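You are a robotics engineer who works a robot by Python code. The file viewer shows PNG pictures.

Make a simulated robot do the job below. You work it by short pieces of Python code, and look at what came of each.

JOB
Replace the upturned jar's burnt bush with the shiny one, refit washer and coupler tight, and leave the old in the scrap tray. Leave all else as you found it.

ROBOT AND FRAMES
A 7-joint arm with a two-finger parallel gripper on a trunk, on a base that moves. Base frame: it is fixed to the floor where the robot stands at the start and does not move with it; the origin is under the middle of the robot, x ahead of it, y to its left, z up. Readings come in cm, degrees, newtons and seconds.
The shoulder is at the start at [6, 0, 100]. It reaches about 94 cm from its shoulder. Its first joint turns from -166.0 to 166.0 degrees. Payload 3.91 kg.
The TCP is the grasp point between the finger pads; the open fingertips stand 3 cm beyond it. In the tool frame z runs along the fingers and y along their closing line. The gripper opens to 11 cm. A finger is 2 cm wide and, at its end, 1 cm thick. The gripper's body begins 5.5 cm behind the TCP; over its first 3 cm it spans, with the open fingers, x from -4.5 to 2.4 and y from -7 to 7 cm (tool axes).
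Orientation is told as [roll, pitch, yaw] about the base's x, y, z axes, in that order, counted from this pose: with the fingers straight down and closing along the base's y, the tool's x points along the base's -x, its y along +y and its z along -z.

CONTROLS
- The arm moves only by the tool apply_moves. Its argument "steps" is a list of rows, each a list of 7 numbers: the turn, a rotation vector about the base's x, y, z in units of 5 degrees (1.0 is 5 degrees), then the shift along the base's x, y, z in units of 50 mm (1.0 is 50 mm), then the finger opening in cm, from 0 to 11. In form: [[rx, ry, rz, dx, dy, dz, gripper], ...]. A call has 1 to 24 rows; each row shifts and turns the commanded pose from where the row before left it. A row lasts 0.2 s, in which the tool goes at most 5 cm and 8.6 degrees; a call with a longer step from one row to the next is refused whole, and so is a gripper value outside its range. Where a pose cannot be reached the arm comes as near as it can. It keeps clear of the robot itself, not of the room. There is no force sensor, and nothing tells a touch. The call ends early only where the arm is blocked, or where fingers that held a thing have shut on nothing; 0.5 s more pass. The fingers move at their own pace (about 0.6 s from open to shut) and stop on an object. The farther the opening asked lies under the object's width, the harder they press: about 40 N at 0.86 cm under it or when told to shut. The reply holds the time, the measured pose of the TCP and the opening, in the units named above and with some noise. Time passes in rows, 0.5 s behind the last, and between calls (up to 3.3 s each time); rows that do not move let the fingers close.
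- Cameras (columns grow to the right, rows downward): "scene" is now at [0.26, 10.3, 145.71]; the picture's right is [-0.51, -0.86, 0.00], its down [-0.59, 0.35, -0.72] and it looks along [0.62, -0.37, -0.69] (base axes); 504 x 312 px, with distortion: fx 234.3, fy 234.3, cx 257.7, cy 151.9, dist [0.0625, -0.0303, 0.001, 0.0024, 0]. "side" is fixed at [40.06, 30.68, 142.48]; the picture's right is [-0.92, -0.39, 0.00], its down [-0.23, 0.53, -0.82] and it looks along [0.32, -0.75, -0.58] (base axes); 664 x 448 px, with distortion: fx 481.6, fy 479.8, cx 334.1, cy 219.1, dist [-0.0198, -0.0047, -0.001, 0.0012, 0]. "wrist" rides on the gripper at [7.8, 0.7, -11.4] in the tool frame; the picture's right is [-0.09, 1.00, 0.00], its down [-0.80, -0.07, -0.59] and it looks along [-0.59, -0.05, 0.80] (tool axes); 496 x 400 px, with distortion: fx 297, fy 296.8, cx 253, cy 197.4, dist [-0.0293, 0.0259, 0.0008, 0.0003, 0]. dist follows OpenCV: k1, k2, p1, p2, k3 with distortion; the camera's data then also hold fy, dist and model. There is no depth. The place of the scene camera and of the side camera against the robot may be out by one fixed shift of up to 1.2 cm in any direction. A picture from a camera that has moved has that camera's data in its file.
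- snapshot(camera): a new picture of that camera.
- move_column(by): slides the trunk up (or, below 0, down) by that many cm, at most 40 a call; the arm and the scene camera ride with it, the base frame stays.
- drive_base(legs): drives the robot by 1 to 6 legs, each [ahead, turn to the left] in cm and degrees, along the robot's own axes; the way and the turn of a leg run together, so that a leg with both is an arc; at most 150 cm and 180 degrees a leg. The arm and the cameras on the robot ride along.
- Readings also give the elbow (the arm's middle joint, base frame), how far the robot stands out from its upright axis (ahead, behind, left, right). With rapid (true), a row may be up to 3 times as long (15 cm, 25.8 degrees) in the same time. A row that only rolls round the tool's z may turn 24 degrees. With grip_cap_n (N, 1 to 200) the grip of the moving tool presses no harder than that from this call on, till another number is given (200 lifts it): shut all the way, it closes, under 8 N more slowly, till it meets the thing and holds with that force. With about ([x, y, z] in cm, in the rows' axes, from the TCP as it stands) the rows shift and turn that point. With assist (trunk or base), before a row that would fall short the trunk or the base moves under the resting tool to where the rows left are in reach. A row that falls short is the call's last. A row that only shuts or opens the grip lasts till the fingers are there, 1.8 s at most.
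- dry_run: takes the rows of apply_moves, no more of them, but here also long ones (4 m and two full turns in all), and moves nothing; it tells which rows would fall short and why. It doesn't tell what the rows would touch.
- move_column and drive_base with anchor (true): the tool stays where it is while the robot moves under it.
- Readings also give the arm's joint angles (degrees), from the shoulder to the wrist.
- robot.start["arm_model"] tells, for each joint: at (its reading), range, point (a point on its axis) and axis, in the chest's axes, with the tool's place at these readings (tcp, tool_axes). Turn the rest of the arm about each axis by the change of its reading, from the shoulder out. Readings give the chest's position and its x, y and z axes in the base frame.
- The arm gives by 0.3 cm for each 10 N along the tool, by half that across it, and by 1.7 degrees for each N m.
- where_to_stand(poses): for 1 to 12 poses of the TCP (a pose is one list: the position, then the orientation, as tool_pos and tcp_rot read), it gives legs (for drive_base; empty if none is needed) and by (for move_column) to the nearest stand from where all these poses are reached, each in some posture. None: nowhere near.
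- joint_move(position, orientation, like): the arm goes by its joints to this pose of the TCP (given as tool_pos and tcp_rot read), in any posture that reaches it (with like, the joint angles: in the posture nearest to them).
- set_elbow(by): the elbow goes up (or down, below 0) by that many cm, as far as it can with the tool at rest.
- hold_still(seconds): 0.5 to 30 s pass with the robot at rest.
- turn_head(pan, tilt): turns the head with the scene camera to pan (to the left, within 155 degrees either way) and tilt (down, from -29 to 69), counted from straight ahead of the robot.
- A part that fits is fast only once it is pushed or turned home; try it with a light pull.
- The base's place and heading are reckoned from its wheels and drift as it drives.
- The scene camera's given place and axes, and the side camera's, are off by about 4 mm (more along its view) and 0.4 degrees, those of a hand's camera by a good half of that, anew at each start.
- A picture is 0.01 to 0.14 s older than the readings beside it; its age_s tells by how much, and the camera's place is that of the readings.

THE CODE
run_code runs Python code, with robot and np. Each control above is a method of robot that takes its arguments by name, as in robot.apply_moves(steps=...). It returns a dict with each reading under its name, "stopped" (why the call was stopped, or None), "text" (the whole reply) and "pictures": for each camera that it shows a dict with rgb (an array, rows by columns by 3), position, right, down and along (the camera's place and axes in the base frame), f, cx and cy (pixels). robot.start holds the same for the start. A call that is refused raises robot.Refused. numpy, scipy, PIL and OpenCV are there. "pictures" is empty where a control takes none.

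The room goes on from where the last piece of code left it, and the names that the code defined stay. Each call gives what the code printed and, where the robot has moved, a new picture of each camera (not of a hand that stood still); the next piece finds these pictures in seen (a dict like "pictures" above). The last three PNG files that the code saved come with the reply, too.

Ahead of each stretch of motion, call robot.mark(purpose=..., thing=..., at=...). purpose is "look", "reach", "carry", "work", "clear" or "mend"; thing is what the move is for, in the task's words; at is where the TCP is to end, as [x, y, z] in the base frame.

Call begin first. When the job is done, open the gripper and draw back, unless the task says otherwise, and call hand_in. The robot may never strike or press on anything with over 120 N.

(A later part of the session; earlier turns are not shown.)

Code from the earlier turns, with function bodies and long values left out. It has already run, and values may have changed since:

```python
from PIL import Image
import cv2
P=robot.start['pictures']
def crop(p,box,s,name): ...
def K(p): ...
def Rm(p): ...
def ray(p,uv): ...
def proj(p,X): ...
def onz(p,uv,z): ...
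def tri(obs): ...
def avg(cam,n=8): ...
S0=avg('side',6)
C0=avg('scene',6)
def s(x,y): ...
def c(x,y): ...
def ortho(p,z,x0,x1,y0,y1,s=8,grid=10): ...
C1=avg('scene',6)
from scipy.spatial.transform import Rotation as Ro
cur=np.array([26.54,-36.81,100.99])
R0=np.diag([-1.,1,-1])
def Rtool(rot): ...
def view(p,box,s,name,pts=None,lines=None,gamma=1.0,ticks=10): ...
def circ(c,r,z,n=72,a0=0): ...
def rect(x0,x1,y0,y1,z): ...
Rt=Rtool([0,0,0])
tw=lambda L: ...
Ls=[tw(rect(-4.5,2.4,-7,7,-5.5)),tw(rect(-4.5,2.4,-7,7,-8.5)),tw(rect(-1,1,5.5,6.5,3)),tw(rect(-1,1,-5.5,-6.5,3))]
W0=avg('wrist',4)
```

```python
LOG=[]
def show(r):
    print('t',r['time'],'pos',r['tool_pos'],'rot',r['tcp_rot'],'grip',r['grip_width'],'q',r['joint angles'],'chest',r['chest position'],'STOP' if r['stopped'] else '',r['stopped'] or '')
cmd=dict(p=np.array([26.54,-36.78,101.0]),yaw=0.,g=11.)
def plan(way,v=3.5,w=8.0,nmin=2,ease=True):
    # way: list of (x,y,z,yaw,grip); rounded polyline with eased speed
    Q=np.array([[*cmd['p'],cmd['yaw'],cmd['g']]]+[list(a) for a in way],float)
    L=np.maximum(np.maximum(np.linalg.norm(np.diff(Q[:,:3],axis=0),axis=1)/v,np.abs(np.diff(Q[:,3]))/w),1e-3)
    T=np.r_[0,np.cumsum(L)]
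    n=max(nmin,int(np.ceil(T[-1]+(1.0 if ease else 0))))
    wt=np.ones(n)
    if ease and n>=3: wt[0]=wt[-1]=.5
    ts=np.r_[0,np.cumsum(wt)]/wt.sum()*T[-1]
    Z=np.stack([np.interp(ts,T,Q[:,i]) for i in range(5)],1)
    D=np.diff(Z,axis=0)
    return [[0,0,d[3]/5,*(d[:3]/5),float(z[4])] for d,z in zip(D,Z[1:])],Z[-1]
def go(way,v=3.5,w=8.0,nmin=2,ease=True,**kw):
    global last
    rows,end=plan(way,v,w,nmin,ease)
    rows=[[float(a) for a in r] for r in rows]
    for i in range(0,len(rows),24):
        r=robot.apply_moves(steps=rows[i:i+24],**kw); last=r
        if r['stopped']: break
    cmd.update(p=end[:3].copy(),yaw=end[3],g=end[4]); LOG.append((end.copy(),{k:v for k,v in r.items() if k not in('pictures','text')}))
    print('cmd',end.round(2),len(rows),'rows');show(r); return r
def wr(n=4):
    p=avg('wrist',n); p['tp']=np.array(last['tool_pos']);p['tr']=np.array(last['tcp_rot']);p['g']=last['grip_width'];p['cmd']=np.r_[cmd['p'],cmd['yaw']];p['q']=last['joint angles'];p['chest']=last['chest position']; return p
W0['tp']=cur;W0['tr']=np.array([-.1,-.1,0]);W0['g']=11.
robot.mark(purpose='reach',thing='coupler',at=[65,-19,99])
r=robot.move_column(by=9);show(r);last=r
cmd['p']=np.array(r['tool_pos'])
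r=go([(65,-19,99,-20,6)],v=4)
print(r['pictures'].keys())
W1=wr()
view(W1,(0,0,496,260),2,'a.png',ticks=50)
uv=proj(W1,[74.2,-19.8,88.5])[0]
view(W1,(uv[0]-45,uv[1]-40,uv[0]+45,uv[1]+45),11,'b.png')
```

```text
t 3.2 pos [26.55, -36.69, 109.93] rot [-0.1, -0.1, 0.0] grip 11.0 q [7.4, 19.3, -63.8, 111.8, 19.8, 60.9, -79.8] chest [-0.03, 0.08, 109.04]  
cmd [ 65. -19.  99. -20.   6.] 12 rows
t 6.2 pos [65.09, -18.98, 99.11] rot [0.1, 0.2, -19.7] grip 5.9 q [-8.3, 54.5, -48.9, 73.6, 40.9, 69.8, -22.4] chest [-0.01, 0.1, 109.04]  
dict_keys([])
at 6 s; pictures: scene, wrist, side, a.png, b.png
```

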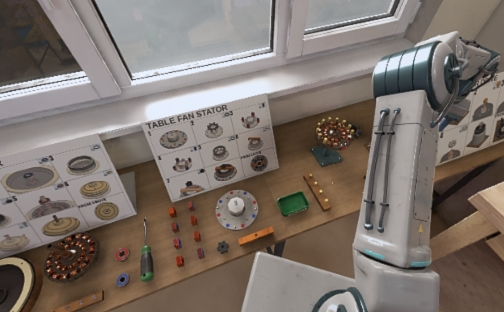

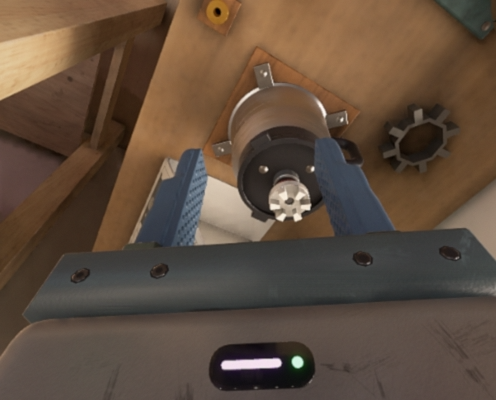

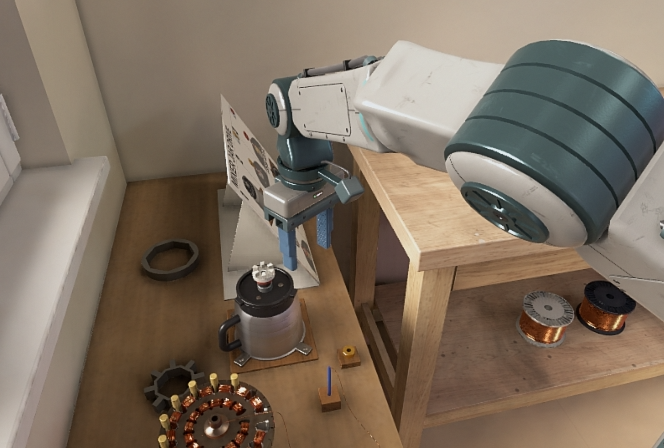

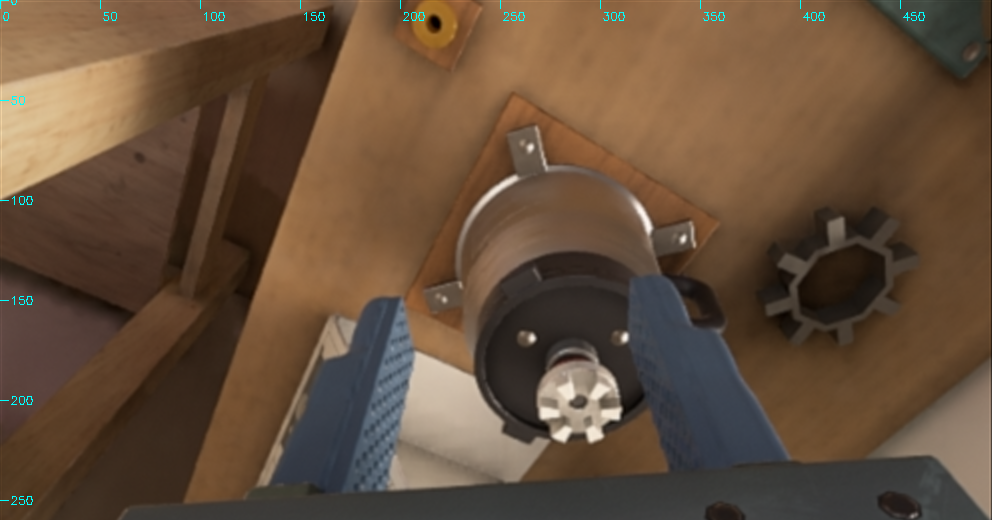

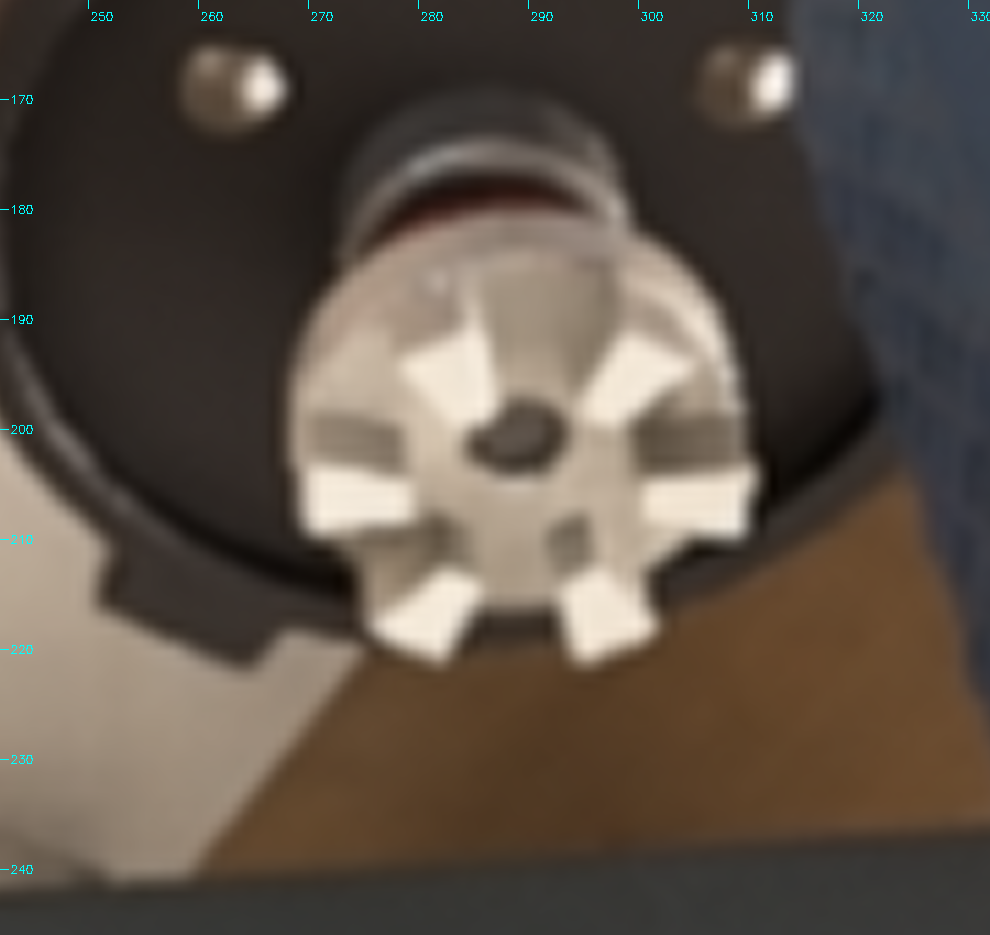

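```python
S1=avg('side',4)
print('teeth centre',tri([(S0,(263.0,270.6)),(W1,(289.6,206.8))]))
print('bush',tri([(S0,(348.4,349.8)),(W1,(217.5,11.5))]))
print('rivet a',tri([(S0,(280.2,284.5)),(W1,(263.2,169))]))
print('rivet b',tri([(S0,(258,297.2)),(W1,(310.3,168.8))]))
print('plate corner',tri([(S0,s(591,640)),(W1,(256.5,46.5))]))
print('poster bl',tri([(S0,(319,284.5)),(W1,(165,157))]))
print({k:W1[k] for k in('position','right','down','along')})
a=[74.3,-19.8]
view(S0,(240,255,290,300),20,'a.png',gamma=.7,ticks=5)
view(W1,(190,0,250,45),14,'b.png',gamma=.8)
view(S1,(250,150,380,290),7,'c.png')
```

```text
teeth centre (array([ 74.  , -19.65,  89.71]), [0.05, 0.05])
bush (array([ 58.71, -19.83,  76.91]), [0.07, 0.07])
rivet a (array([ 71.61, -20.96,  86.22]), [0.2, 0.2])
rivet b (array([ 73.59, -16.94,  86.07]), [0.23, 0.23])
plate corner (array([ 63.47, -17.8 ,  74.81]), [0.15, 0.15])
poster bl (array([ 70.72, -34.6 ,  74.85]), [0.26, 0.26])
{'position': array([ 57.91, -15.8 , 110.25]), 'right': array([0.4199, 0.9076, 0.0012]), 'down': array([ 0.7306, -0.3388,  0.5929]), 'along': array([ 0.5386, -0.2481, -0.8052])}
at 6 s; pictures: a.png, b.png, c.png
```

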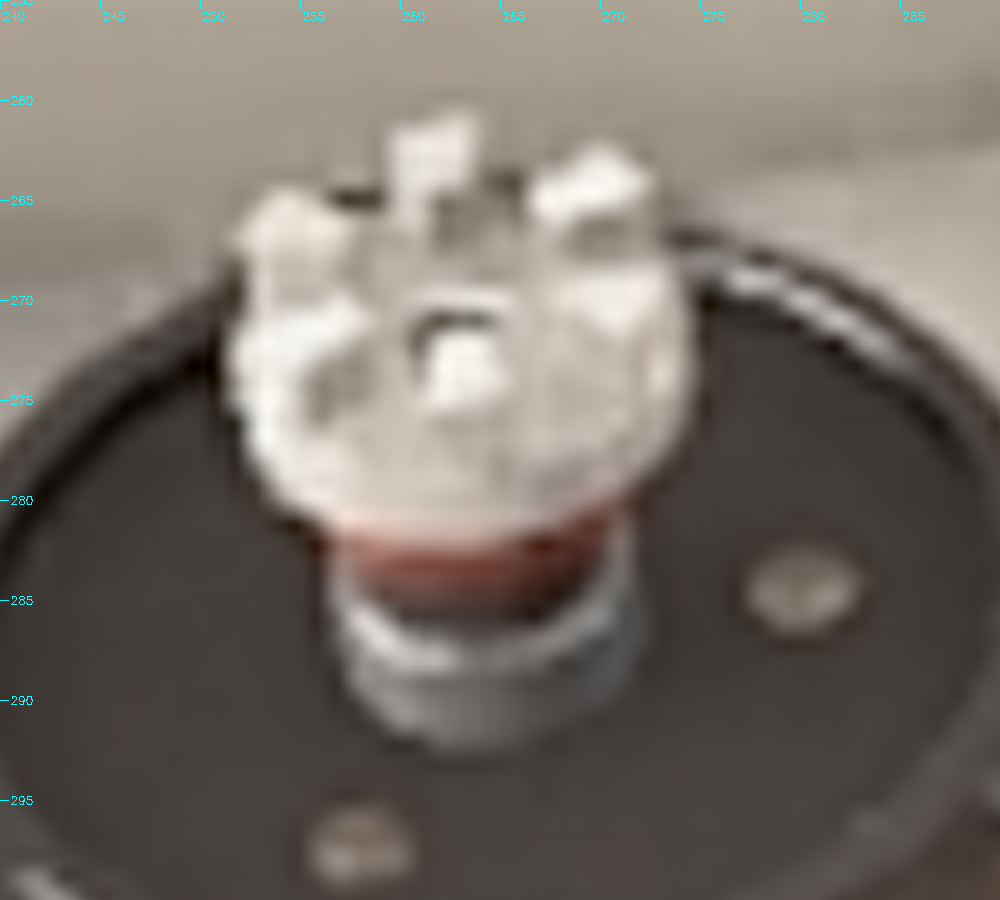

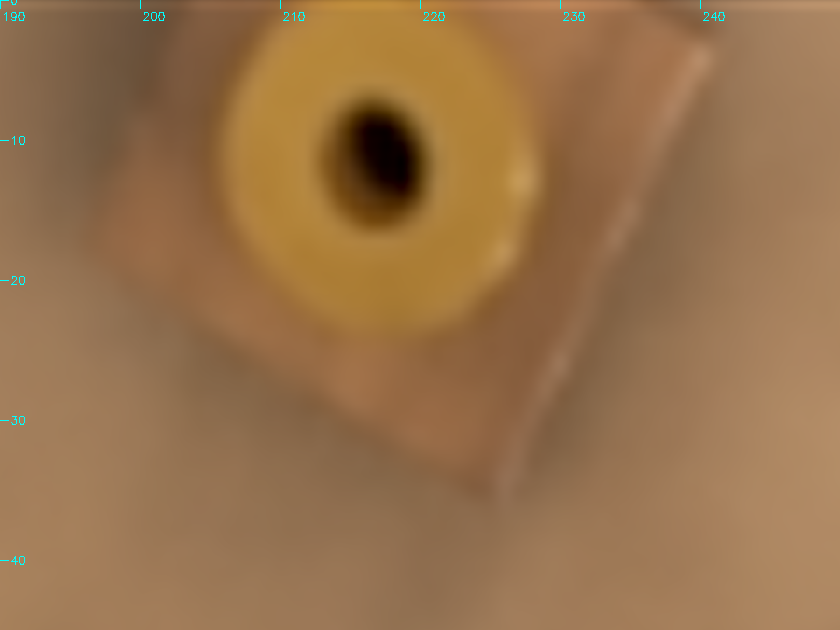

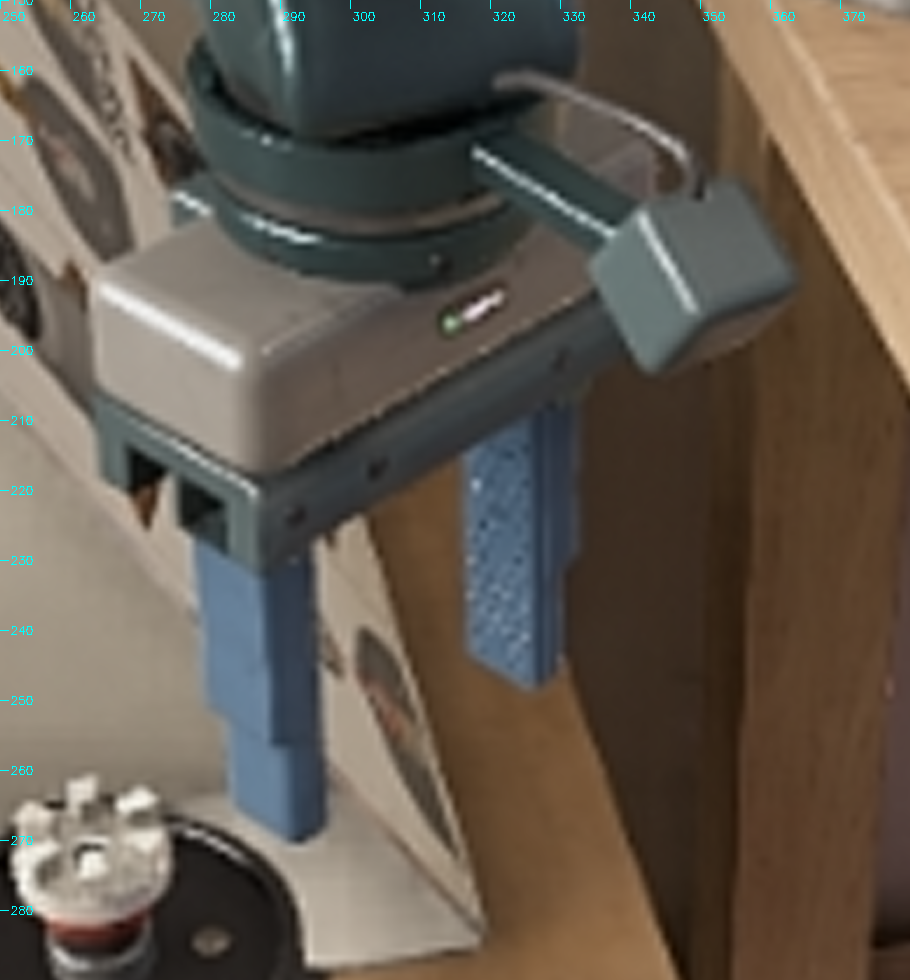

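```python
A_=onz(S0,(319,284.5),74.85);B_=onz(S0,(224,300),74.85);print(A_,B_)
d=B_-A_;n=np.array([d[1],-d[0],0]);n/=np.linalg.norm(n)
o,dd=ray(S0,(228.5,182));t=((A_-o)@n)/(dd@n);TL=o+t*dd;print('card corner',TL,'dist of card plane from axis',(A_-[74,-19.65,0])@n,np.linalg.norm(TL[:2]-[74,-19.65]))
robot.mark(purpose='reach',thing='coupler',at=[74,-19.7,91.3])
r=go([(72,-19.0,96,-90,6)],w=8.4)
W2=wr();S2=avg('side',4)
view(W2,(0,0,496,260),2,'a.png',ticks=50)
uv=proj(W2,[74,-19.7,88.5])[0]
view(W2,(uv[0]-50,uv[1]-45,uv[0]+50,uv[1]+45),10,'b.png')
```

```text
[ 70.99407006 -34.59687156  74.85      ] [ 86.34602512 -23.25406934  74.85      ]
card corner [ 82.95836607 -25.75704349 101.29543952] dist of card plane from axis 10.235264470483024 10.841969503523687
cmd [ 72. -19.  96. -90.   6.] 10 rows
t 8.6 pos [72.05, -19.04, 96.07] rot [-0.1, -0.1, -90.0] grip 5.9 q [-4.6, 69.8, -58.2, 51.0, 53.9, 80.3, 52.7] chest [0.01, 0.08, 109.05]
at 9 s; pictures: scene, wrist, side, a.png, b.png
```

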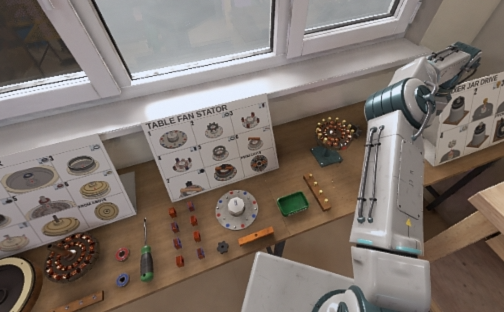

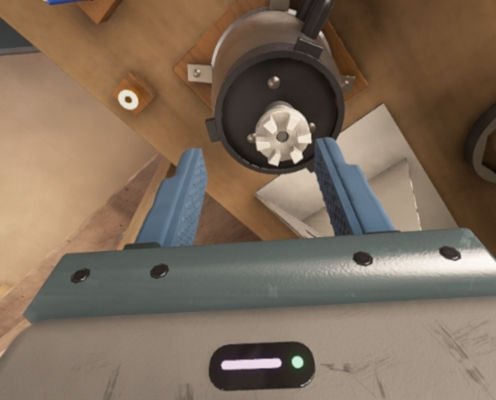

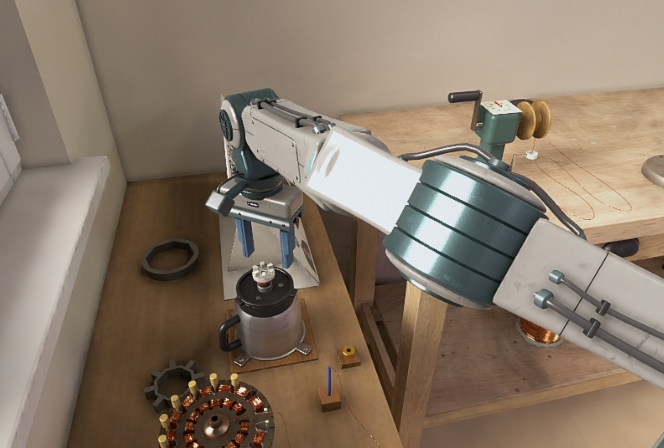

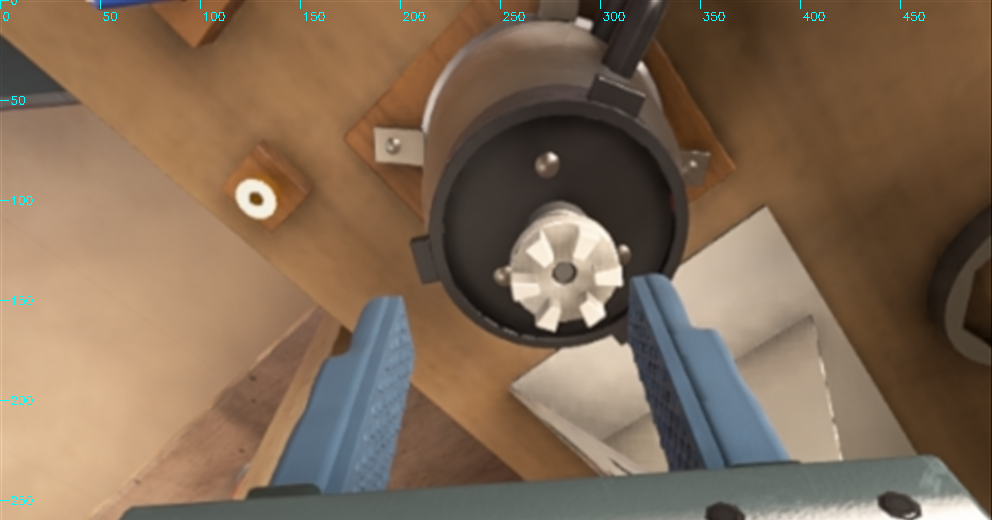

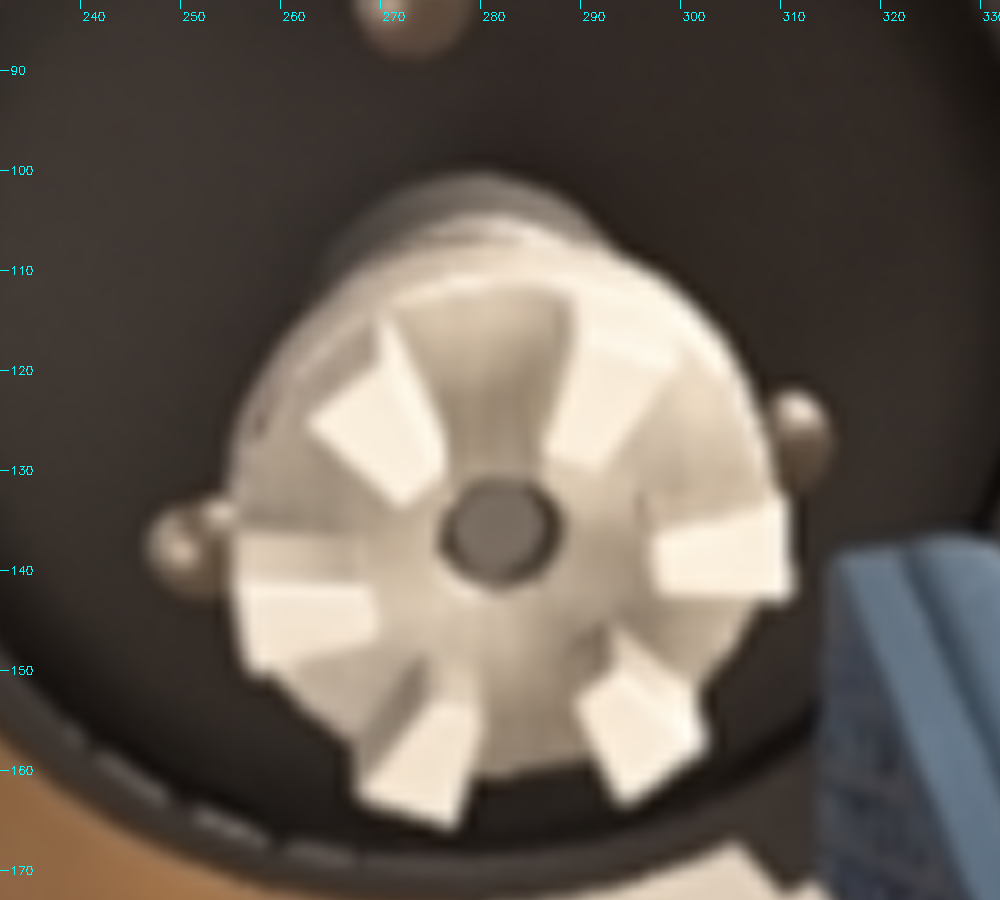

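```python
print('hole',tri([(W1,(289.0,200.7)),(W2,(282,136.3))]))
print('bush',tri([(W1,(216.9,11.7)),(W2,(127.8,99.5))]))
r=go([(73.9,-19.7,94.3,-165,6)],w=8.4)
W3=wr();S3=avg('side',4)
view(W3,(0,0,496,260),2,'a.png',ticks=50)
uv=proj(W3,[74,-19.7,88.5])[0]
view(W3,(uv[0]-50,uv[1]-45,uv[0]+50,uv[1]+45),10,'b.png')
view(S3,(200,190,320,310),8,'c.png')
```

```text
hole (array([ 73.86, -19.75,  89.14]), [0.22, 0.22])
bush (array([ 58.7 , -20.12,  76.46]), [0.16, 0.16])
cmd [  73.9  -19.7   94.3 -165.     6. ] 10 rows
t 11.0 pos [74.0, -19.72, 94.42] rot [-0.2, 0.0, -165.2] grip 5.9 q [-1.3, 75.8, -63.1, 41.0, 60.5, 84.2, 130.4] chest [-0.01, 0.08, 109.04]
at 11 s; pictures: scene, wrist, side, a.png, b.png, c.png
```

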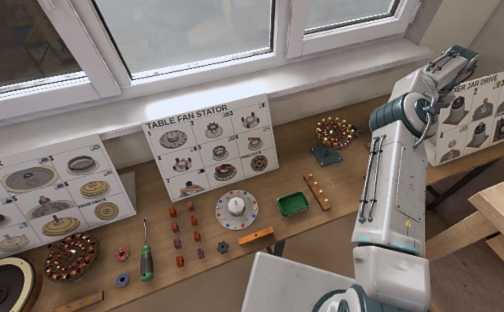

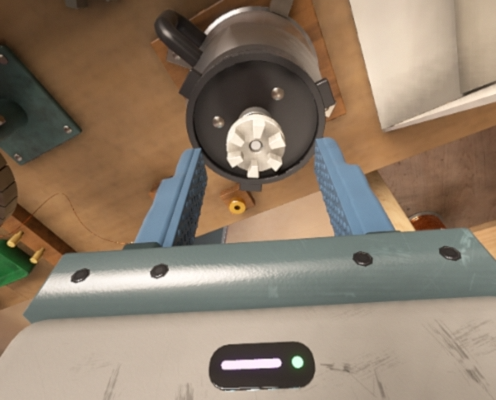

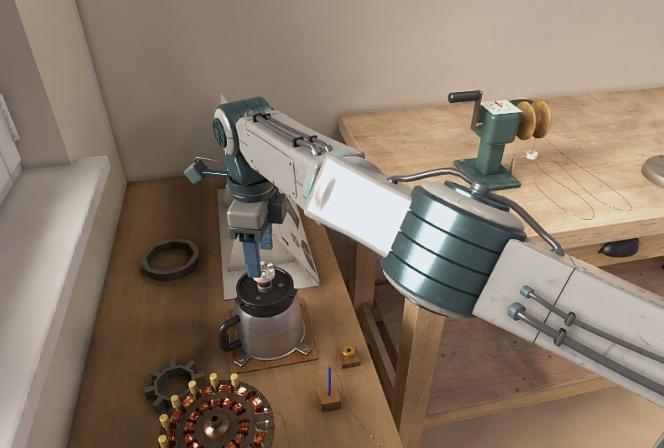

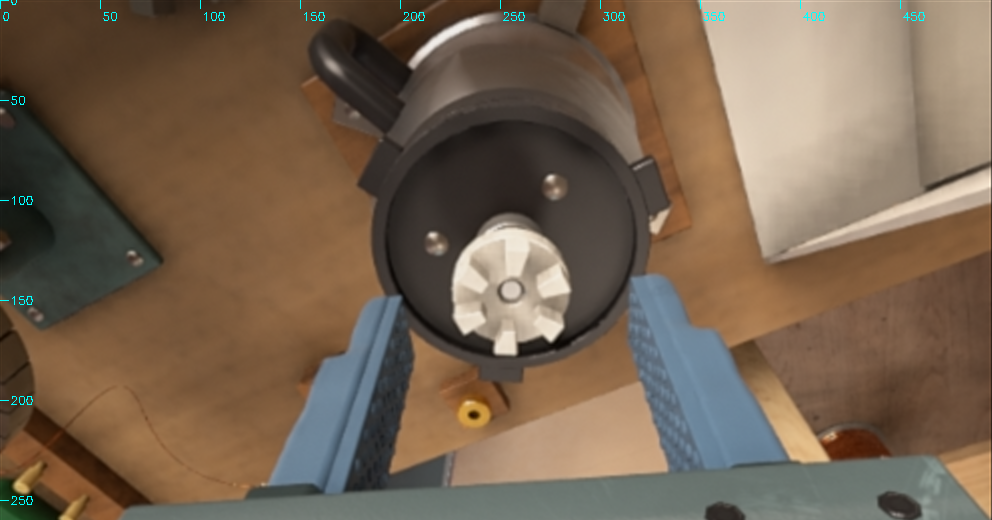

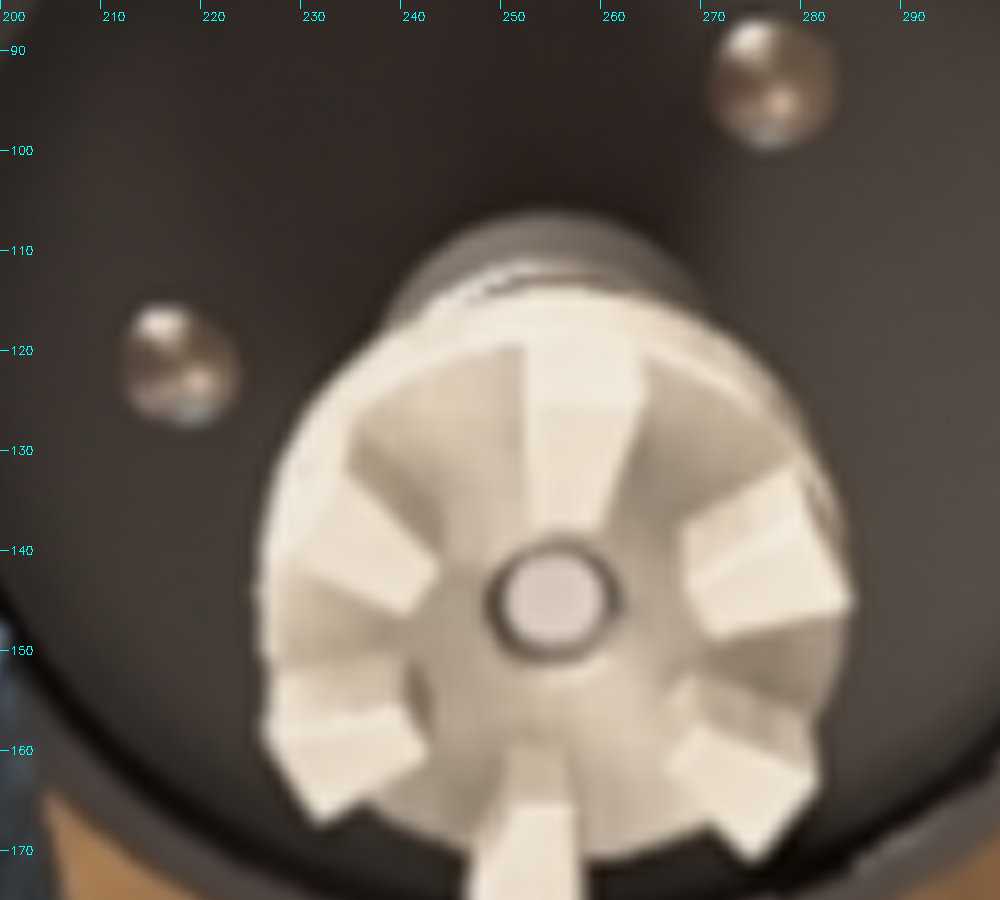

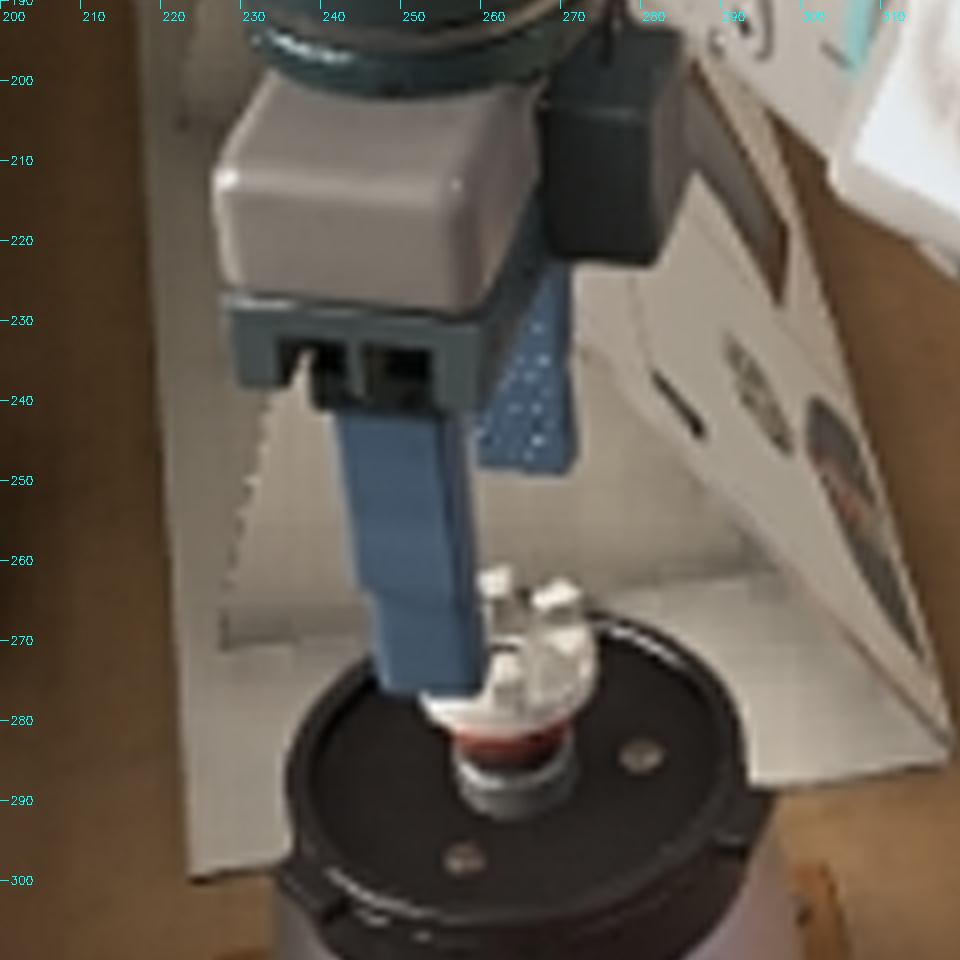

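```python
def mont(items,name,h=12,s=10,cols=5,gamma=.8):
    ims=[]
    for lab,p,uv in items:
        x,y=int(round(uv[0])),int(round(uv[1]))
        im=view(p,(x-h,y-h,x+h,y+h),s,None,gamma=gamma,ticks=5)
        q=((np.array(uv)-[x-h,y-h])*s).round().astype(int)
        cv2.drawMarker(im,tuple(int(a) for a in q),(255,0,255),cv2.MARKER_CROSS,9,1)
        cv2.putText(im,'%s %.1f,%.1f'%(lab,*uv),(35,2*h*s-6),0,.42,(0,255,0));im[:,-1]=0;im[-1]=0;ims.append(im)
    while len(ims)%cols: ims.append(np.zeros_like(ims[0]))
    Image.fromarray(np.vstack([np.hstack(ims[i:i+cols]) for i in range(0,len(ims),cols)])).save(name)
V=dict(W0=W0,W1=W1,W2=W2,W3=W3,S0=S0,S1=S1,S2=S2,S3=S3)
OBS={'hole':dict(W1=(289.0,200.7),W2=(282,136.3),W3=(255.4,145.0)),
'bush':dict(W1=(216.9,11.7),W2=(127.8,99.5),W3=(237,207.3),S0=(348.4,349.8)),
'riva':dict(W1=(263.2,169),W2=(251.8,137.8),S0=(280.1,284.5)),
'rivb':dict(W1=(310.3,168.8),W2=(273.3,82.5),W3=(218,121.6),S0=(258,297.3)),
'rivc':dict(W3=(277.3,93.4)),
'plate1':dict(W1=(256.5,46.5),W2=(172.5,68.5),S0=(317.8,357.6)),
'plate2':dict(W1=(359.5,111),W3=(151,42),S0=(231,372)),
'plate3':dict(W1=(204,150),W3=(346,113),S0=(303.5,298)),
'card1':dict(W1=(165,157),W2=(255,193),W3=(382,131.5),S0=(319,284.5)),
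'card2':dict(W2=(383,103.5),S0=(223.7,299.7)),}
mont([(k+' '+v,V[v],uv) for k,o in OBS.items() for v,uv in o.items() if k in('hole','bush','riva','rivb','rivc')],'a.png')
mont([(k+' '+v,V[v],uv) for k,o in OBS.items() for v,uv in o.items() if k[:4] in('plat','card')],'b.png')
FO=[('W0',(1,-1),(154.5,152)),('W0',(-1,-1),(162.5,181)),('W0',(1,1),(364,135)),('W0',(-1,1),(360,166)),
('W3',(1,-1),(200.5,148)),('W3',(-1,-1),(207,177.5)),('W3',(1,1),(315,138.5)),('W3',(-1,1),(313.5,169.5)),
('W2',(1,-1),(200.5,148)),('W2',(-1,-1),(207,177.5)),('W2',(1,1),(315,138.5)),('W2',(-1,1),(313.5,169.5)),
('S1',(-1,-1),(316.5,244)),('S1',(1,-1),(326,248.5)),('S3',(-1,-1),(271.3,249.3)),('S0',(-1,-1),(584.5,219.5))]
mont([(v+str(c_),V[v],uv) for v,c_,uv in FO],'c.png',cols=4)
```

```text
at 11 s; pictures: a.png, b.png, c.png
```

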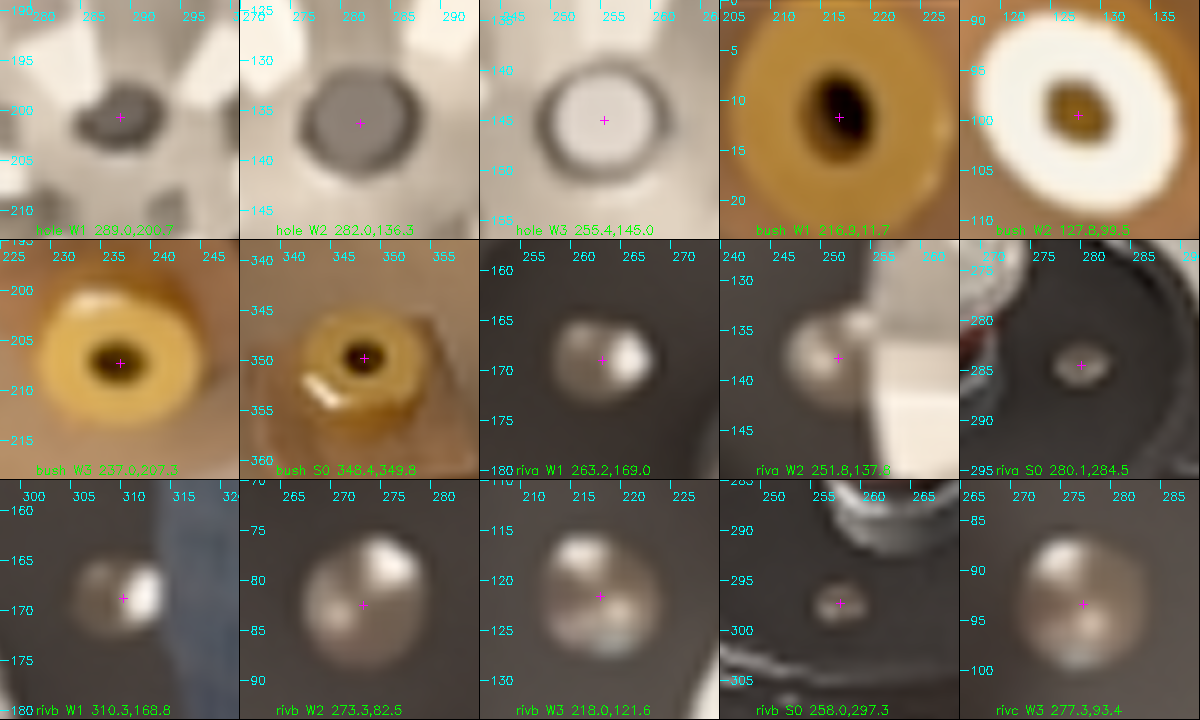

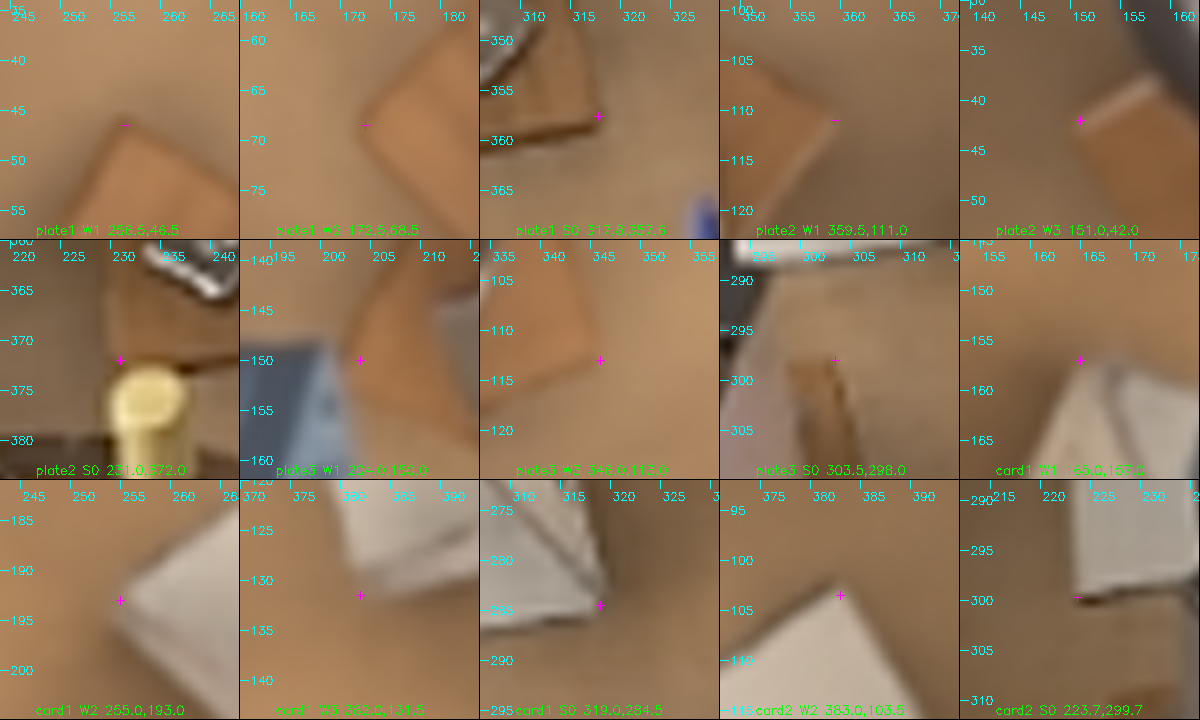

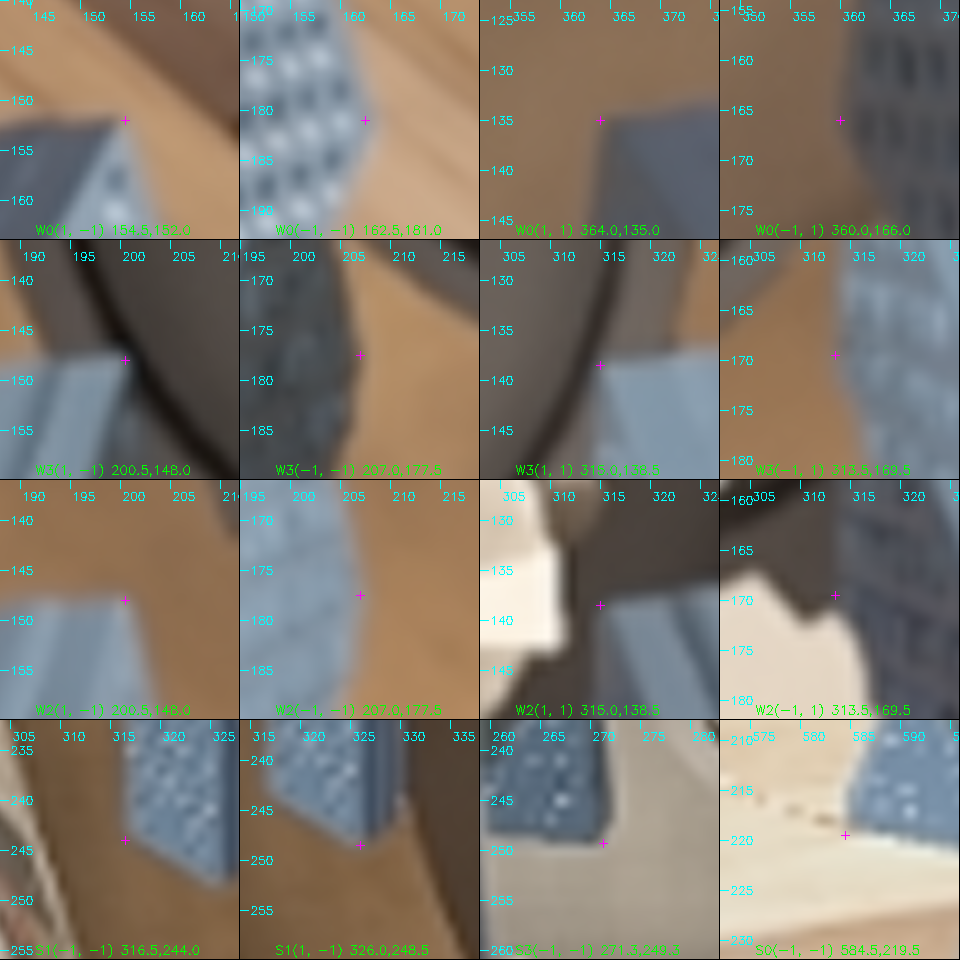

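```python
from scipy.optimize import least_squares
AM=robot.start['arm_model']
def fk(q,chest):
    R=np.eye(3);t=np.zeros(3)
    for i in range(7):
        a=np.array(AM['axis'][i]);a=a/np.linalg.norm(a);pt=np.array(AM['point'][i])
        Ri=Ro.from_rotvec(a*np.radians(q[i]-AM['at'][i])).as_matrix()
        t=t+R@(pt-Ri@pt);R=R@Ri
    return R@np.array(AM['tcp'])+t+np.array(chest),R@np.array(AM['tool_axes']).T
def eul(R): return Ro.from_matrix(R@R0).as_euler('xyz',degrees=True)
W0['q']=robot.start['joint angles'];W0['chest']=robot.start['chest position'];W0['cmd']=np.r_[cur,0]
ms=[]
for k in('W0','W1','W2','W3'):
    p=V[k];R=Rtool(p['tr']);m=R.T@(p['position']-p['tp']);Rc=R.T@Rm(p).T;ms.append((m,Rc))
    f,Rf=fk(p['q'],p['chest'])
    print(k,m.round(3),Ro.from_matrix(Rc).as_euler('xyz',degrees=True).round(2),'fk',f.round(2),eul(Rf).round(2),(Rf.T@(p['position']-f)).round(3),Ro.from_matrix(Rf.T@Rm(p).T).as_euler('xyz',degrees=True).round(2))
MP=np.mean([m for m,_ in ms],0);MR=Ro.from_matrix([R for _,R in ms]).mean().as_matrix()
def toolpose(p):
    R=Ro.from_matrix(Rm(p).T).as_matrix()@MR.T; return p['position']-R@MP,R
for k in('W0','W1','W2','W3'):
    t,R=toolpose(V[k]);print(k,t.round(3),eul(R).round(2))
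```

```text
W0 [  7.86    0.65  -11.365] [-36.5    0.14  95.03] fk [ 26.56 -36.68 101.02] [-0.04  0.1  -0.11] [  7.924   0.516 -11.307] [-36.7    0.1   94.92]
W1 [  7.871   0.593 -11.112] [-3.657e+01 -1.000e-02  9.513e+01] fk [ 65.06 -18.85  99.04] [  0.09   0.23 -19.8 ] [  7.804   0.47  -11.182] [-36.6   -0.    95.02]
W2 [  7.67    0.71  -11.435] [-3.636e+01  3.000e-02  9.506e+01] fk [ 72.03 -19.04  96.15] [ 1.000e-02 -1.300e-01 -9.015e+01] [  7.663   0.731 -11.354] [-3.633e+01 -9.000e-02  9.490e+01]
W3 [  7.595   0.85  -11.363] [-3.653e+01 -4.000e-02  9.509e+01] fk [ 73.95 -19.62  94.48] [-1.5000e-01  5.0000e-02 -1.6515e+02] [  7.628   0.979 -11.297] [-3.658e+01 -8.000e-02  9.514e+01]
W0 [ 26.433 -36.833 101.038] [ 0.01 -0.12  0.05]
W1 [ 64.947 -19.061  98.915] [  0.05   0.12 -19.75]
W2 [ 72.064 -19.093  96.168] [-9.000e-02  3.000e-02 -8.998e+01]
W3 [ 73.879 -19.89   94.469] [-2.7000e-01 -3.0000e-02 -1.6522e+02]
at 11 s; pictures: none, as the robot has not moved
```

```python
OBS['bush'].update(W1=(216.7,11.5),W2=(127.8,99.2),W3=(236.7,207.2),S0=(348.3,349.8))
OBS['plate1'].update(W1=(256.3,45.8),W2=(171.7,68.3),S0=(318,358.3))
OBS['plate2'].update(W1=(359.8,110.8),W3=(150.2,42.3),S0=(230,372.5))
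OBS['plate3'].update(W1=(202,149.5),W3=(345.8,113),S0=(303.8,297.6))
OBS['card1'].update(W1=(166,156),W2=(253.7,193.7),W3=(382,132.5),S0=(319.3,284.8))
OBS['card2'].update(W2=(382.8,102.2),S0=(223.7,299.7))
OBS['rivc']=dict(W3=(277.1,93.4),W2=(309.8,127.2))
SIG=dict(hole=.3,bush=.3,riva=.4,rivb=.3,rivc=.6,plate1=.7,plate2=.8,plate3=1,card1=1.2,card2=.8)
FO=[('W0',(1,-1),(154.3,151.5),.5),('W0',(-1,-1),(163.7,181.5),1),('W0',(1,1),(364,135),.5),('W0',(-1,1),(360,167),1),
('W3',(1,-1),(200.9,147.5),.4),('W3',(-1,-1),(207.3,178.5),1),('W3',(1,1),(314.7,138.3),.4),('W3',(-1,1),(313.3,170),1),
('S1',(-1,-1),(316.5,243),.8),('S1',(1,-1),(326,248.7),.8),('S3',(-1,-1),(271.3,249.3),.8),('S0',(-1,-1),(584.5,218.5),1.)]
POSE=dict(S0='W0',S1='W1',S2='W2',S3='W3')
def mkcam(p,pos,R):
    q=dict(p);q['position']=pos;q['right'],q['down'],q['along']=R.T;return q
def tpose(p,d=np.zeros(6)):
    return p['tp']+d[:3],Ro.from_rotvec(np.radians(d[3:])).as_matrix()@Rtool(p['tr'])
def wcam(p,xw=None,d=np.zeros(6)):
    xw=XW if xw is None else xw
    t,R=tpose(p,d); return mkcam(p,t+R@(MP+xw[:3]),R@Ro.from_rotvec(np.radians(xw[3:])).as_matrix()@MR)
def scam(p,xs=None):
    xs=XS if xs is None else xs
    return mkcam(p,S0['position']+xs[:3],Ro.from_rotvec(np.radians(xs[3:])).as_matrix()@Rm(S0).T)
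def BA():
    global XW,XS,LM,DP
    ws=[k for k in V if k[0]=='W'];ls=list(OBS)
    x0=np.r_[np.zeros(12+6*len(ws)),np.concatenate([tri([(V[v],uv) for v,uv in OBS[l].items()])[0] for l in ls])]
    def un(x): return x[:6],x[6:12],dict(zip(ws,x[12:12+6*len(ws)].reshape(-1,6))),dict(zip(ls,x[12+6*len(ws):].reshape(-1,3)))
    def res(x,pr=False):
        xw,xs,dp,lm=un(x)
        cams={k:(wcam(V[k],xw,dp[k]) if k[0]=='W' else scam(V[k],xs)) for k in V}
        r=[xw/([.25]*3+[.25]*3),xs/([.8]*3+[.4]*3)]+[dp[k]/([.04]*3+[.1]*3) for k in ws]
        for l in ls:
            for v,uv in OBS[l].items():
                e=proj(cams[v],lm[l])[0]-uv;r.append(e/SIG[l])
                if pr and np.abs(e).max()>.5: print(l,v,e.round(1),end='; ')
        for v,(a,b),uv,sg in FO:
            w=POSE.get(v,v);t,R=tpose(V[w],dp[w]);e=proj(cams[v],t+R@[a,b*V[w]['g']/2,3])[0]-uv;r.append(e/sg)
            if pr: print('F',v,a,b,e.round(1),end='; ')
        return np.concatenate(r)
    o=least_squares(res,x0);XW,XS,DP,LM=un(o.x);res(o.x,True)
    sd=np.sqrt(np.diag(np.linalg.inv(o.jac.T@o.jac)));a,b,_,sl=un(sd)
    print('\ncost',o.cost,'XW',XW.round(2),a.round(2),'XS',XS.round(2),b.round(2))
    for l in ls: print(l,LM[l].round(2),sl[l].round(2))
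    for k in ws: print(k,DP[k].round(2))
BA()
print('rivet mean',(LM['riva']+LM['rivb']+LM['rivc'])/3)
```

```text
riva W2 [ 0.4 -0.6]; riva S0 [ 0.7 -1.2]; rivb W2 [-0.1 -0.5]; rivb S0 [ 0.8 -1.7]; rivc W2 [-0.4  0.6]; plate2 W1 [0.7 0.3]; plate2 W3 [0.8 0.5]; plate2 S0 [-0.7  0.4]; plate3 W1 [-1.   1.4]; plate3 W3 [-0.7  0.1]; plate3 S0 [0.  1.2]; card1 W1 [-0.3  0.7]; card1 W3 [-0.9 -0.4]; card1 S0 [0.9 0.2]; F W0 1 -1 [-0.1  0.2]; F W0 -1 -1 [0.4 1.5]; F W0 1 1 [ 0.5 -0.2]; F W0 -1 1 [-0.2  1.4]; F W3 1 -1 [0.6 0.3]; F W3 -1 -1 [0.9 1.2]; F W3 1 1 [-0.2  0.4]; F W3 -1 1 [0.1 1.8]; F S1 -1 -1 [ 1.  -2.6]; F S1 1 -1 [ 0.9 -2.8]; F S3 -1 -1 [-9.4 18.4]; F S0 -1 -1 [-1.1  0.5]; 
cost 428.2112788168873 XW [ 0.05 -0.33  0.19  0.01  0.4  -0.03] [0.04 0.04 0.04 0.1  0.13 0.12] XS [ 0.14  0.75 -1.21 -0.76  0.8   0.24] [0.35 0.28 0.33 0.26 0.2  0.21]
hole [ 73.58 -19.69  88.75] [0.03 0.03 0.06]
bush [ 58.28 -20.04  75.78] [0.05 0.05 0.13]
riva [ 71.45 -21.16  85.3 ] [0.04 0.05 0.1 ]
rivb [ 73.31 -17.04  85.32] [0.03 0.03 0.07]
rivc [ 75.97 -20.76  85.27] [0.05 0.05 0.14]
plate1 [ 63.05 -17.88  73.57] [0.07 0.07 0.2 ]
plate2 [75.33 -9.07 73.59] [0.07 0.08 0.18]
plate3 [ 71.78 -30.23  73.41] [0.09 0.13 0.26]
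card1 [ 70.42 -35.07  73.57] [0.1  0.18 0.3 ]
card2 [ 86.26 -23.6   73.25] [0.27 0.26 0.56]
W0 [-0.01 -0.    0.01 -0.01  0.   -0.01]
W1 [-0.06  0.04 -0.11  0.07  0.07 -0.1 ]
W2 [-0.01  0.06 -0.04  0.   -0.02  0.1 ]
W3 [ 0.08 -0.11  0.14  0.06  0.01  0.06]
rivet mean [ 73.5766951  -19.65350846  85.2982968 ]
at 11 s; pictures: none, as the robot has not moved
```

```python
FO[10]=('S3',(-1,1),(271.3,249.3),.8)
BA()
print('rivet mean',(LM['riva']+LM['rivb']+LM['rivc'])/3)
AX=LM['hole'][:2].copy();zh=LM['hole'][2]
Sc=scam(S0)
def zr(p,c,v_near,u_l,u_r):
    # ring about c from its near edge row and its left/right columns
    def f(x):
        q=proj(p,circ(c,x[0],x[1],180));return [q[:,0].max()-q[:,0].min()-(u_r-u_l),q[:,1].max()-v_near]
    return least_squares(f,[1,87]).x.round(2)
print('boss foot',zr(Sc,AX,292.5,257,272.5),'boss top',zr(Sc,AX,288.8,256.5,272.2),'flange foot',zr(Sc,AX,286.8,257.8,271),'washer foot',zr(Sc,AX,284.8,256.5,271.3),'disc foot',zr(Sc,AX,282.2,252,274.8))
view(Sc,(240,255,290,300),20,'a.png',gamma=.7,ticks=5,pts=[[*AX,z] for z in np.arange(85,91,1)],lines=[circ(AX,1.8,zh)])
w=wcam(W1,d=DP['W1']);view(w,(255,155,325,225),14,'b.png',gamma=.7,pts=[[*AX,z] for z in np.arange(85,91,1)],lines=[circ(AX,1.8,zh),circ(AX,1.8,zh-.6),circ(AX,1.8,zh+.7)])
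```

```text
plate2 W1 [0.1 0.6]; plate2 S0 [0.6 0.5]; plate3 W1 [-0.7  0.9]; plate3 S0 [-0.3  1. ]; F W0 1 -1 [-0.4 -0.2]; F W0 -1 -1 [0.1 1. ]; F W0 1 1 [ 0.1 -0.5]; F W0 -1 1 [-0.7  1. ]; F W3 1 -1 [ 0.3 -0.1]; F W3 -1 -1 [0.6 0.6]; F W3 1 1 [-0.5  0.1]; F W3 -1 1 [-0.4  1.3]; F S1 -1 -1 [-0.2  0. ]; F S1 1 -1 [-0.2 -0.1]; F S3 -1 1 [-0.5  0.1]; F S0 -1 -1 [ 0.1 -0.1]; 
cost 14.203100415132113 XW [ 0.15 -0.34  0.23 -0.06 -0.06 -0.11] [0.04 0.04 0.04 0.1  0.13 0.12] XS [ 0.16 -0.5  -0.5   0.11  0.33 -0.02] [0.35 0.28 0.33 0.26 0.2  0.21]
hole [ 73.64 -19.66  89.06] [0.03 0.03 0.06]
bush [ 58.53 -20.08  76.33] [0.05 0.05 0.12]
riva [ 71.49 -21.13  85.81] [0.04 0.05 0.1 ]
rivb [ 73.36 -17.06  85.8 ] [0.03 0.03 0.07]
rivc [ 75.98 -20.68  85.74] [0.04 0.05 0.13]
plate1 [ 63.26 -17.96  74.15] [0.07 0.07 0.2 ]
plate2 [75.31 -9.3  74.4 ] [0.07 0.08 0.18]
plate3 [ 71.82 -30.    74.2 ] [0.09 0.13 0.25]
card1 [ 70.48 -34.76  74.36] [0.1  0.18 0.29]
card2 [ 85.95 -23.44  74.33] [0.28 0.27 0.57]
W0 [ 0.  0. -0.  0. -0.  0.]
W1 [-0.01  0.01 -0.01  0.03 -0.02 -0.06]
W2 [0.03 0.03 0.   0.   0.02 0.01]
W3 [-0.02 -0.04  0.01 -0.04 -0.    0.06]
rivet mean [ 73.61005598 -19.62453093  85.78065299]
boss foot [ 1.29 85.68] boss top [ 1.3  86.54] flange foot [ 1.09 86.79] washer foot [ 1.22 87.36] disc foot [ 1.86 88.54]
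at 11 s; pictures: a.png, b.png
```

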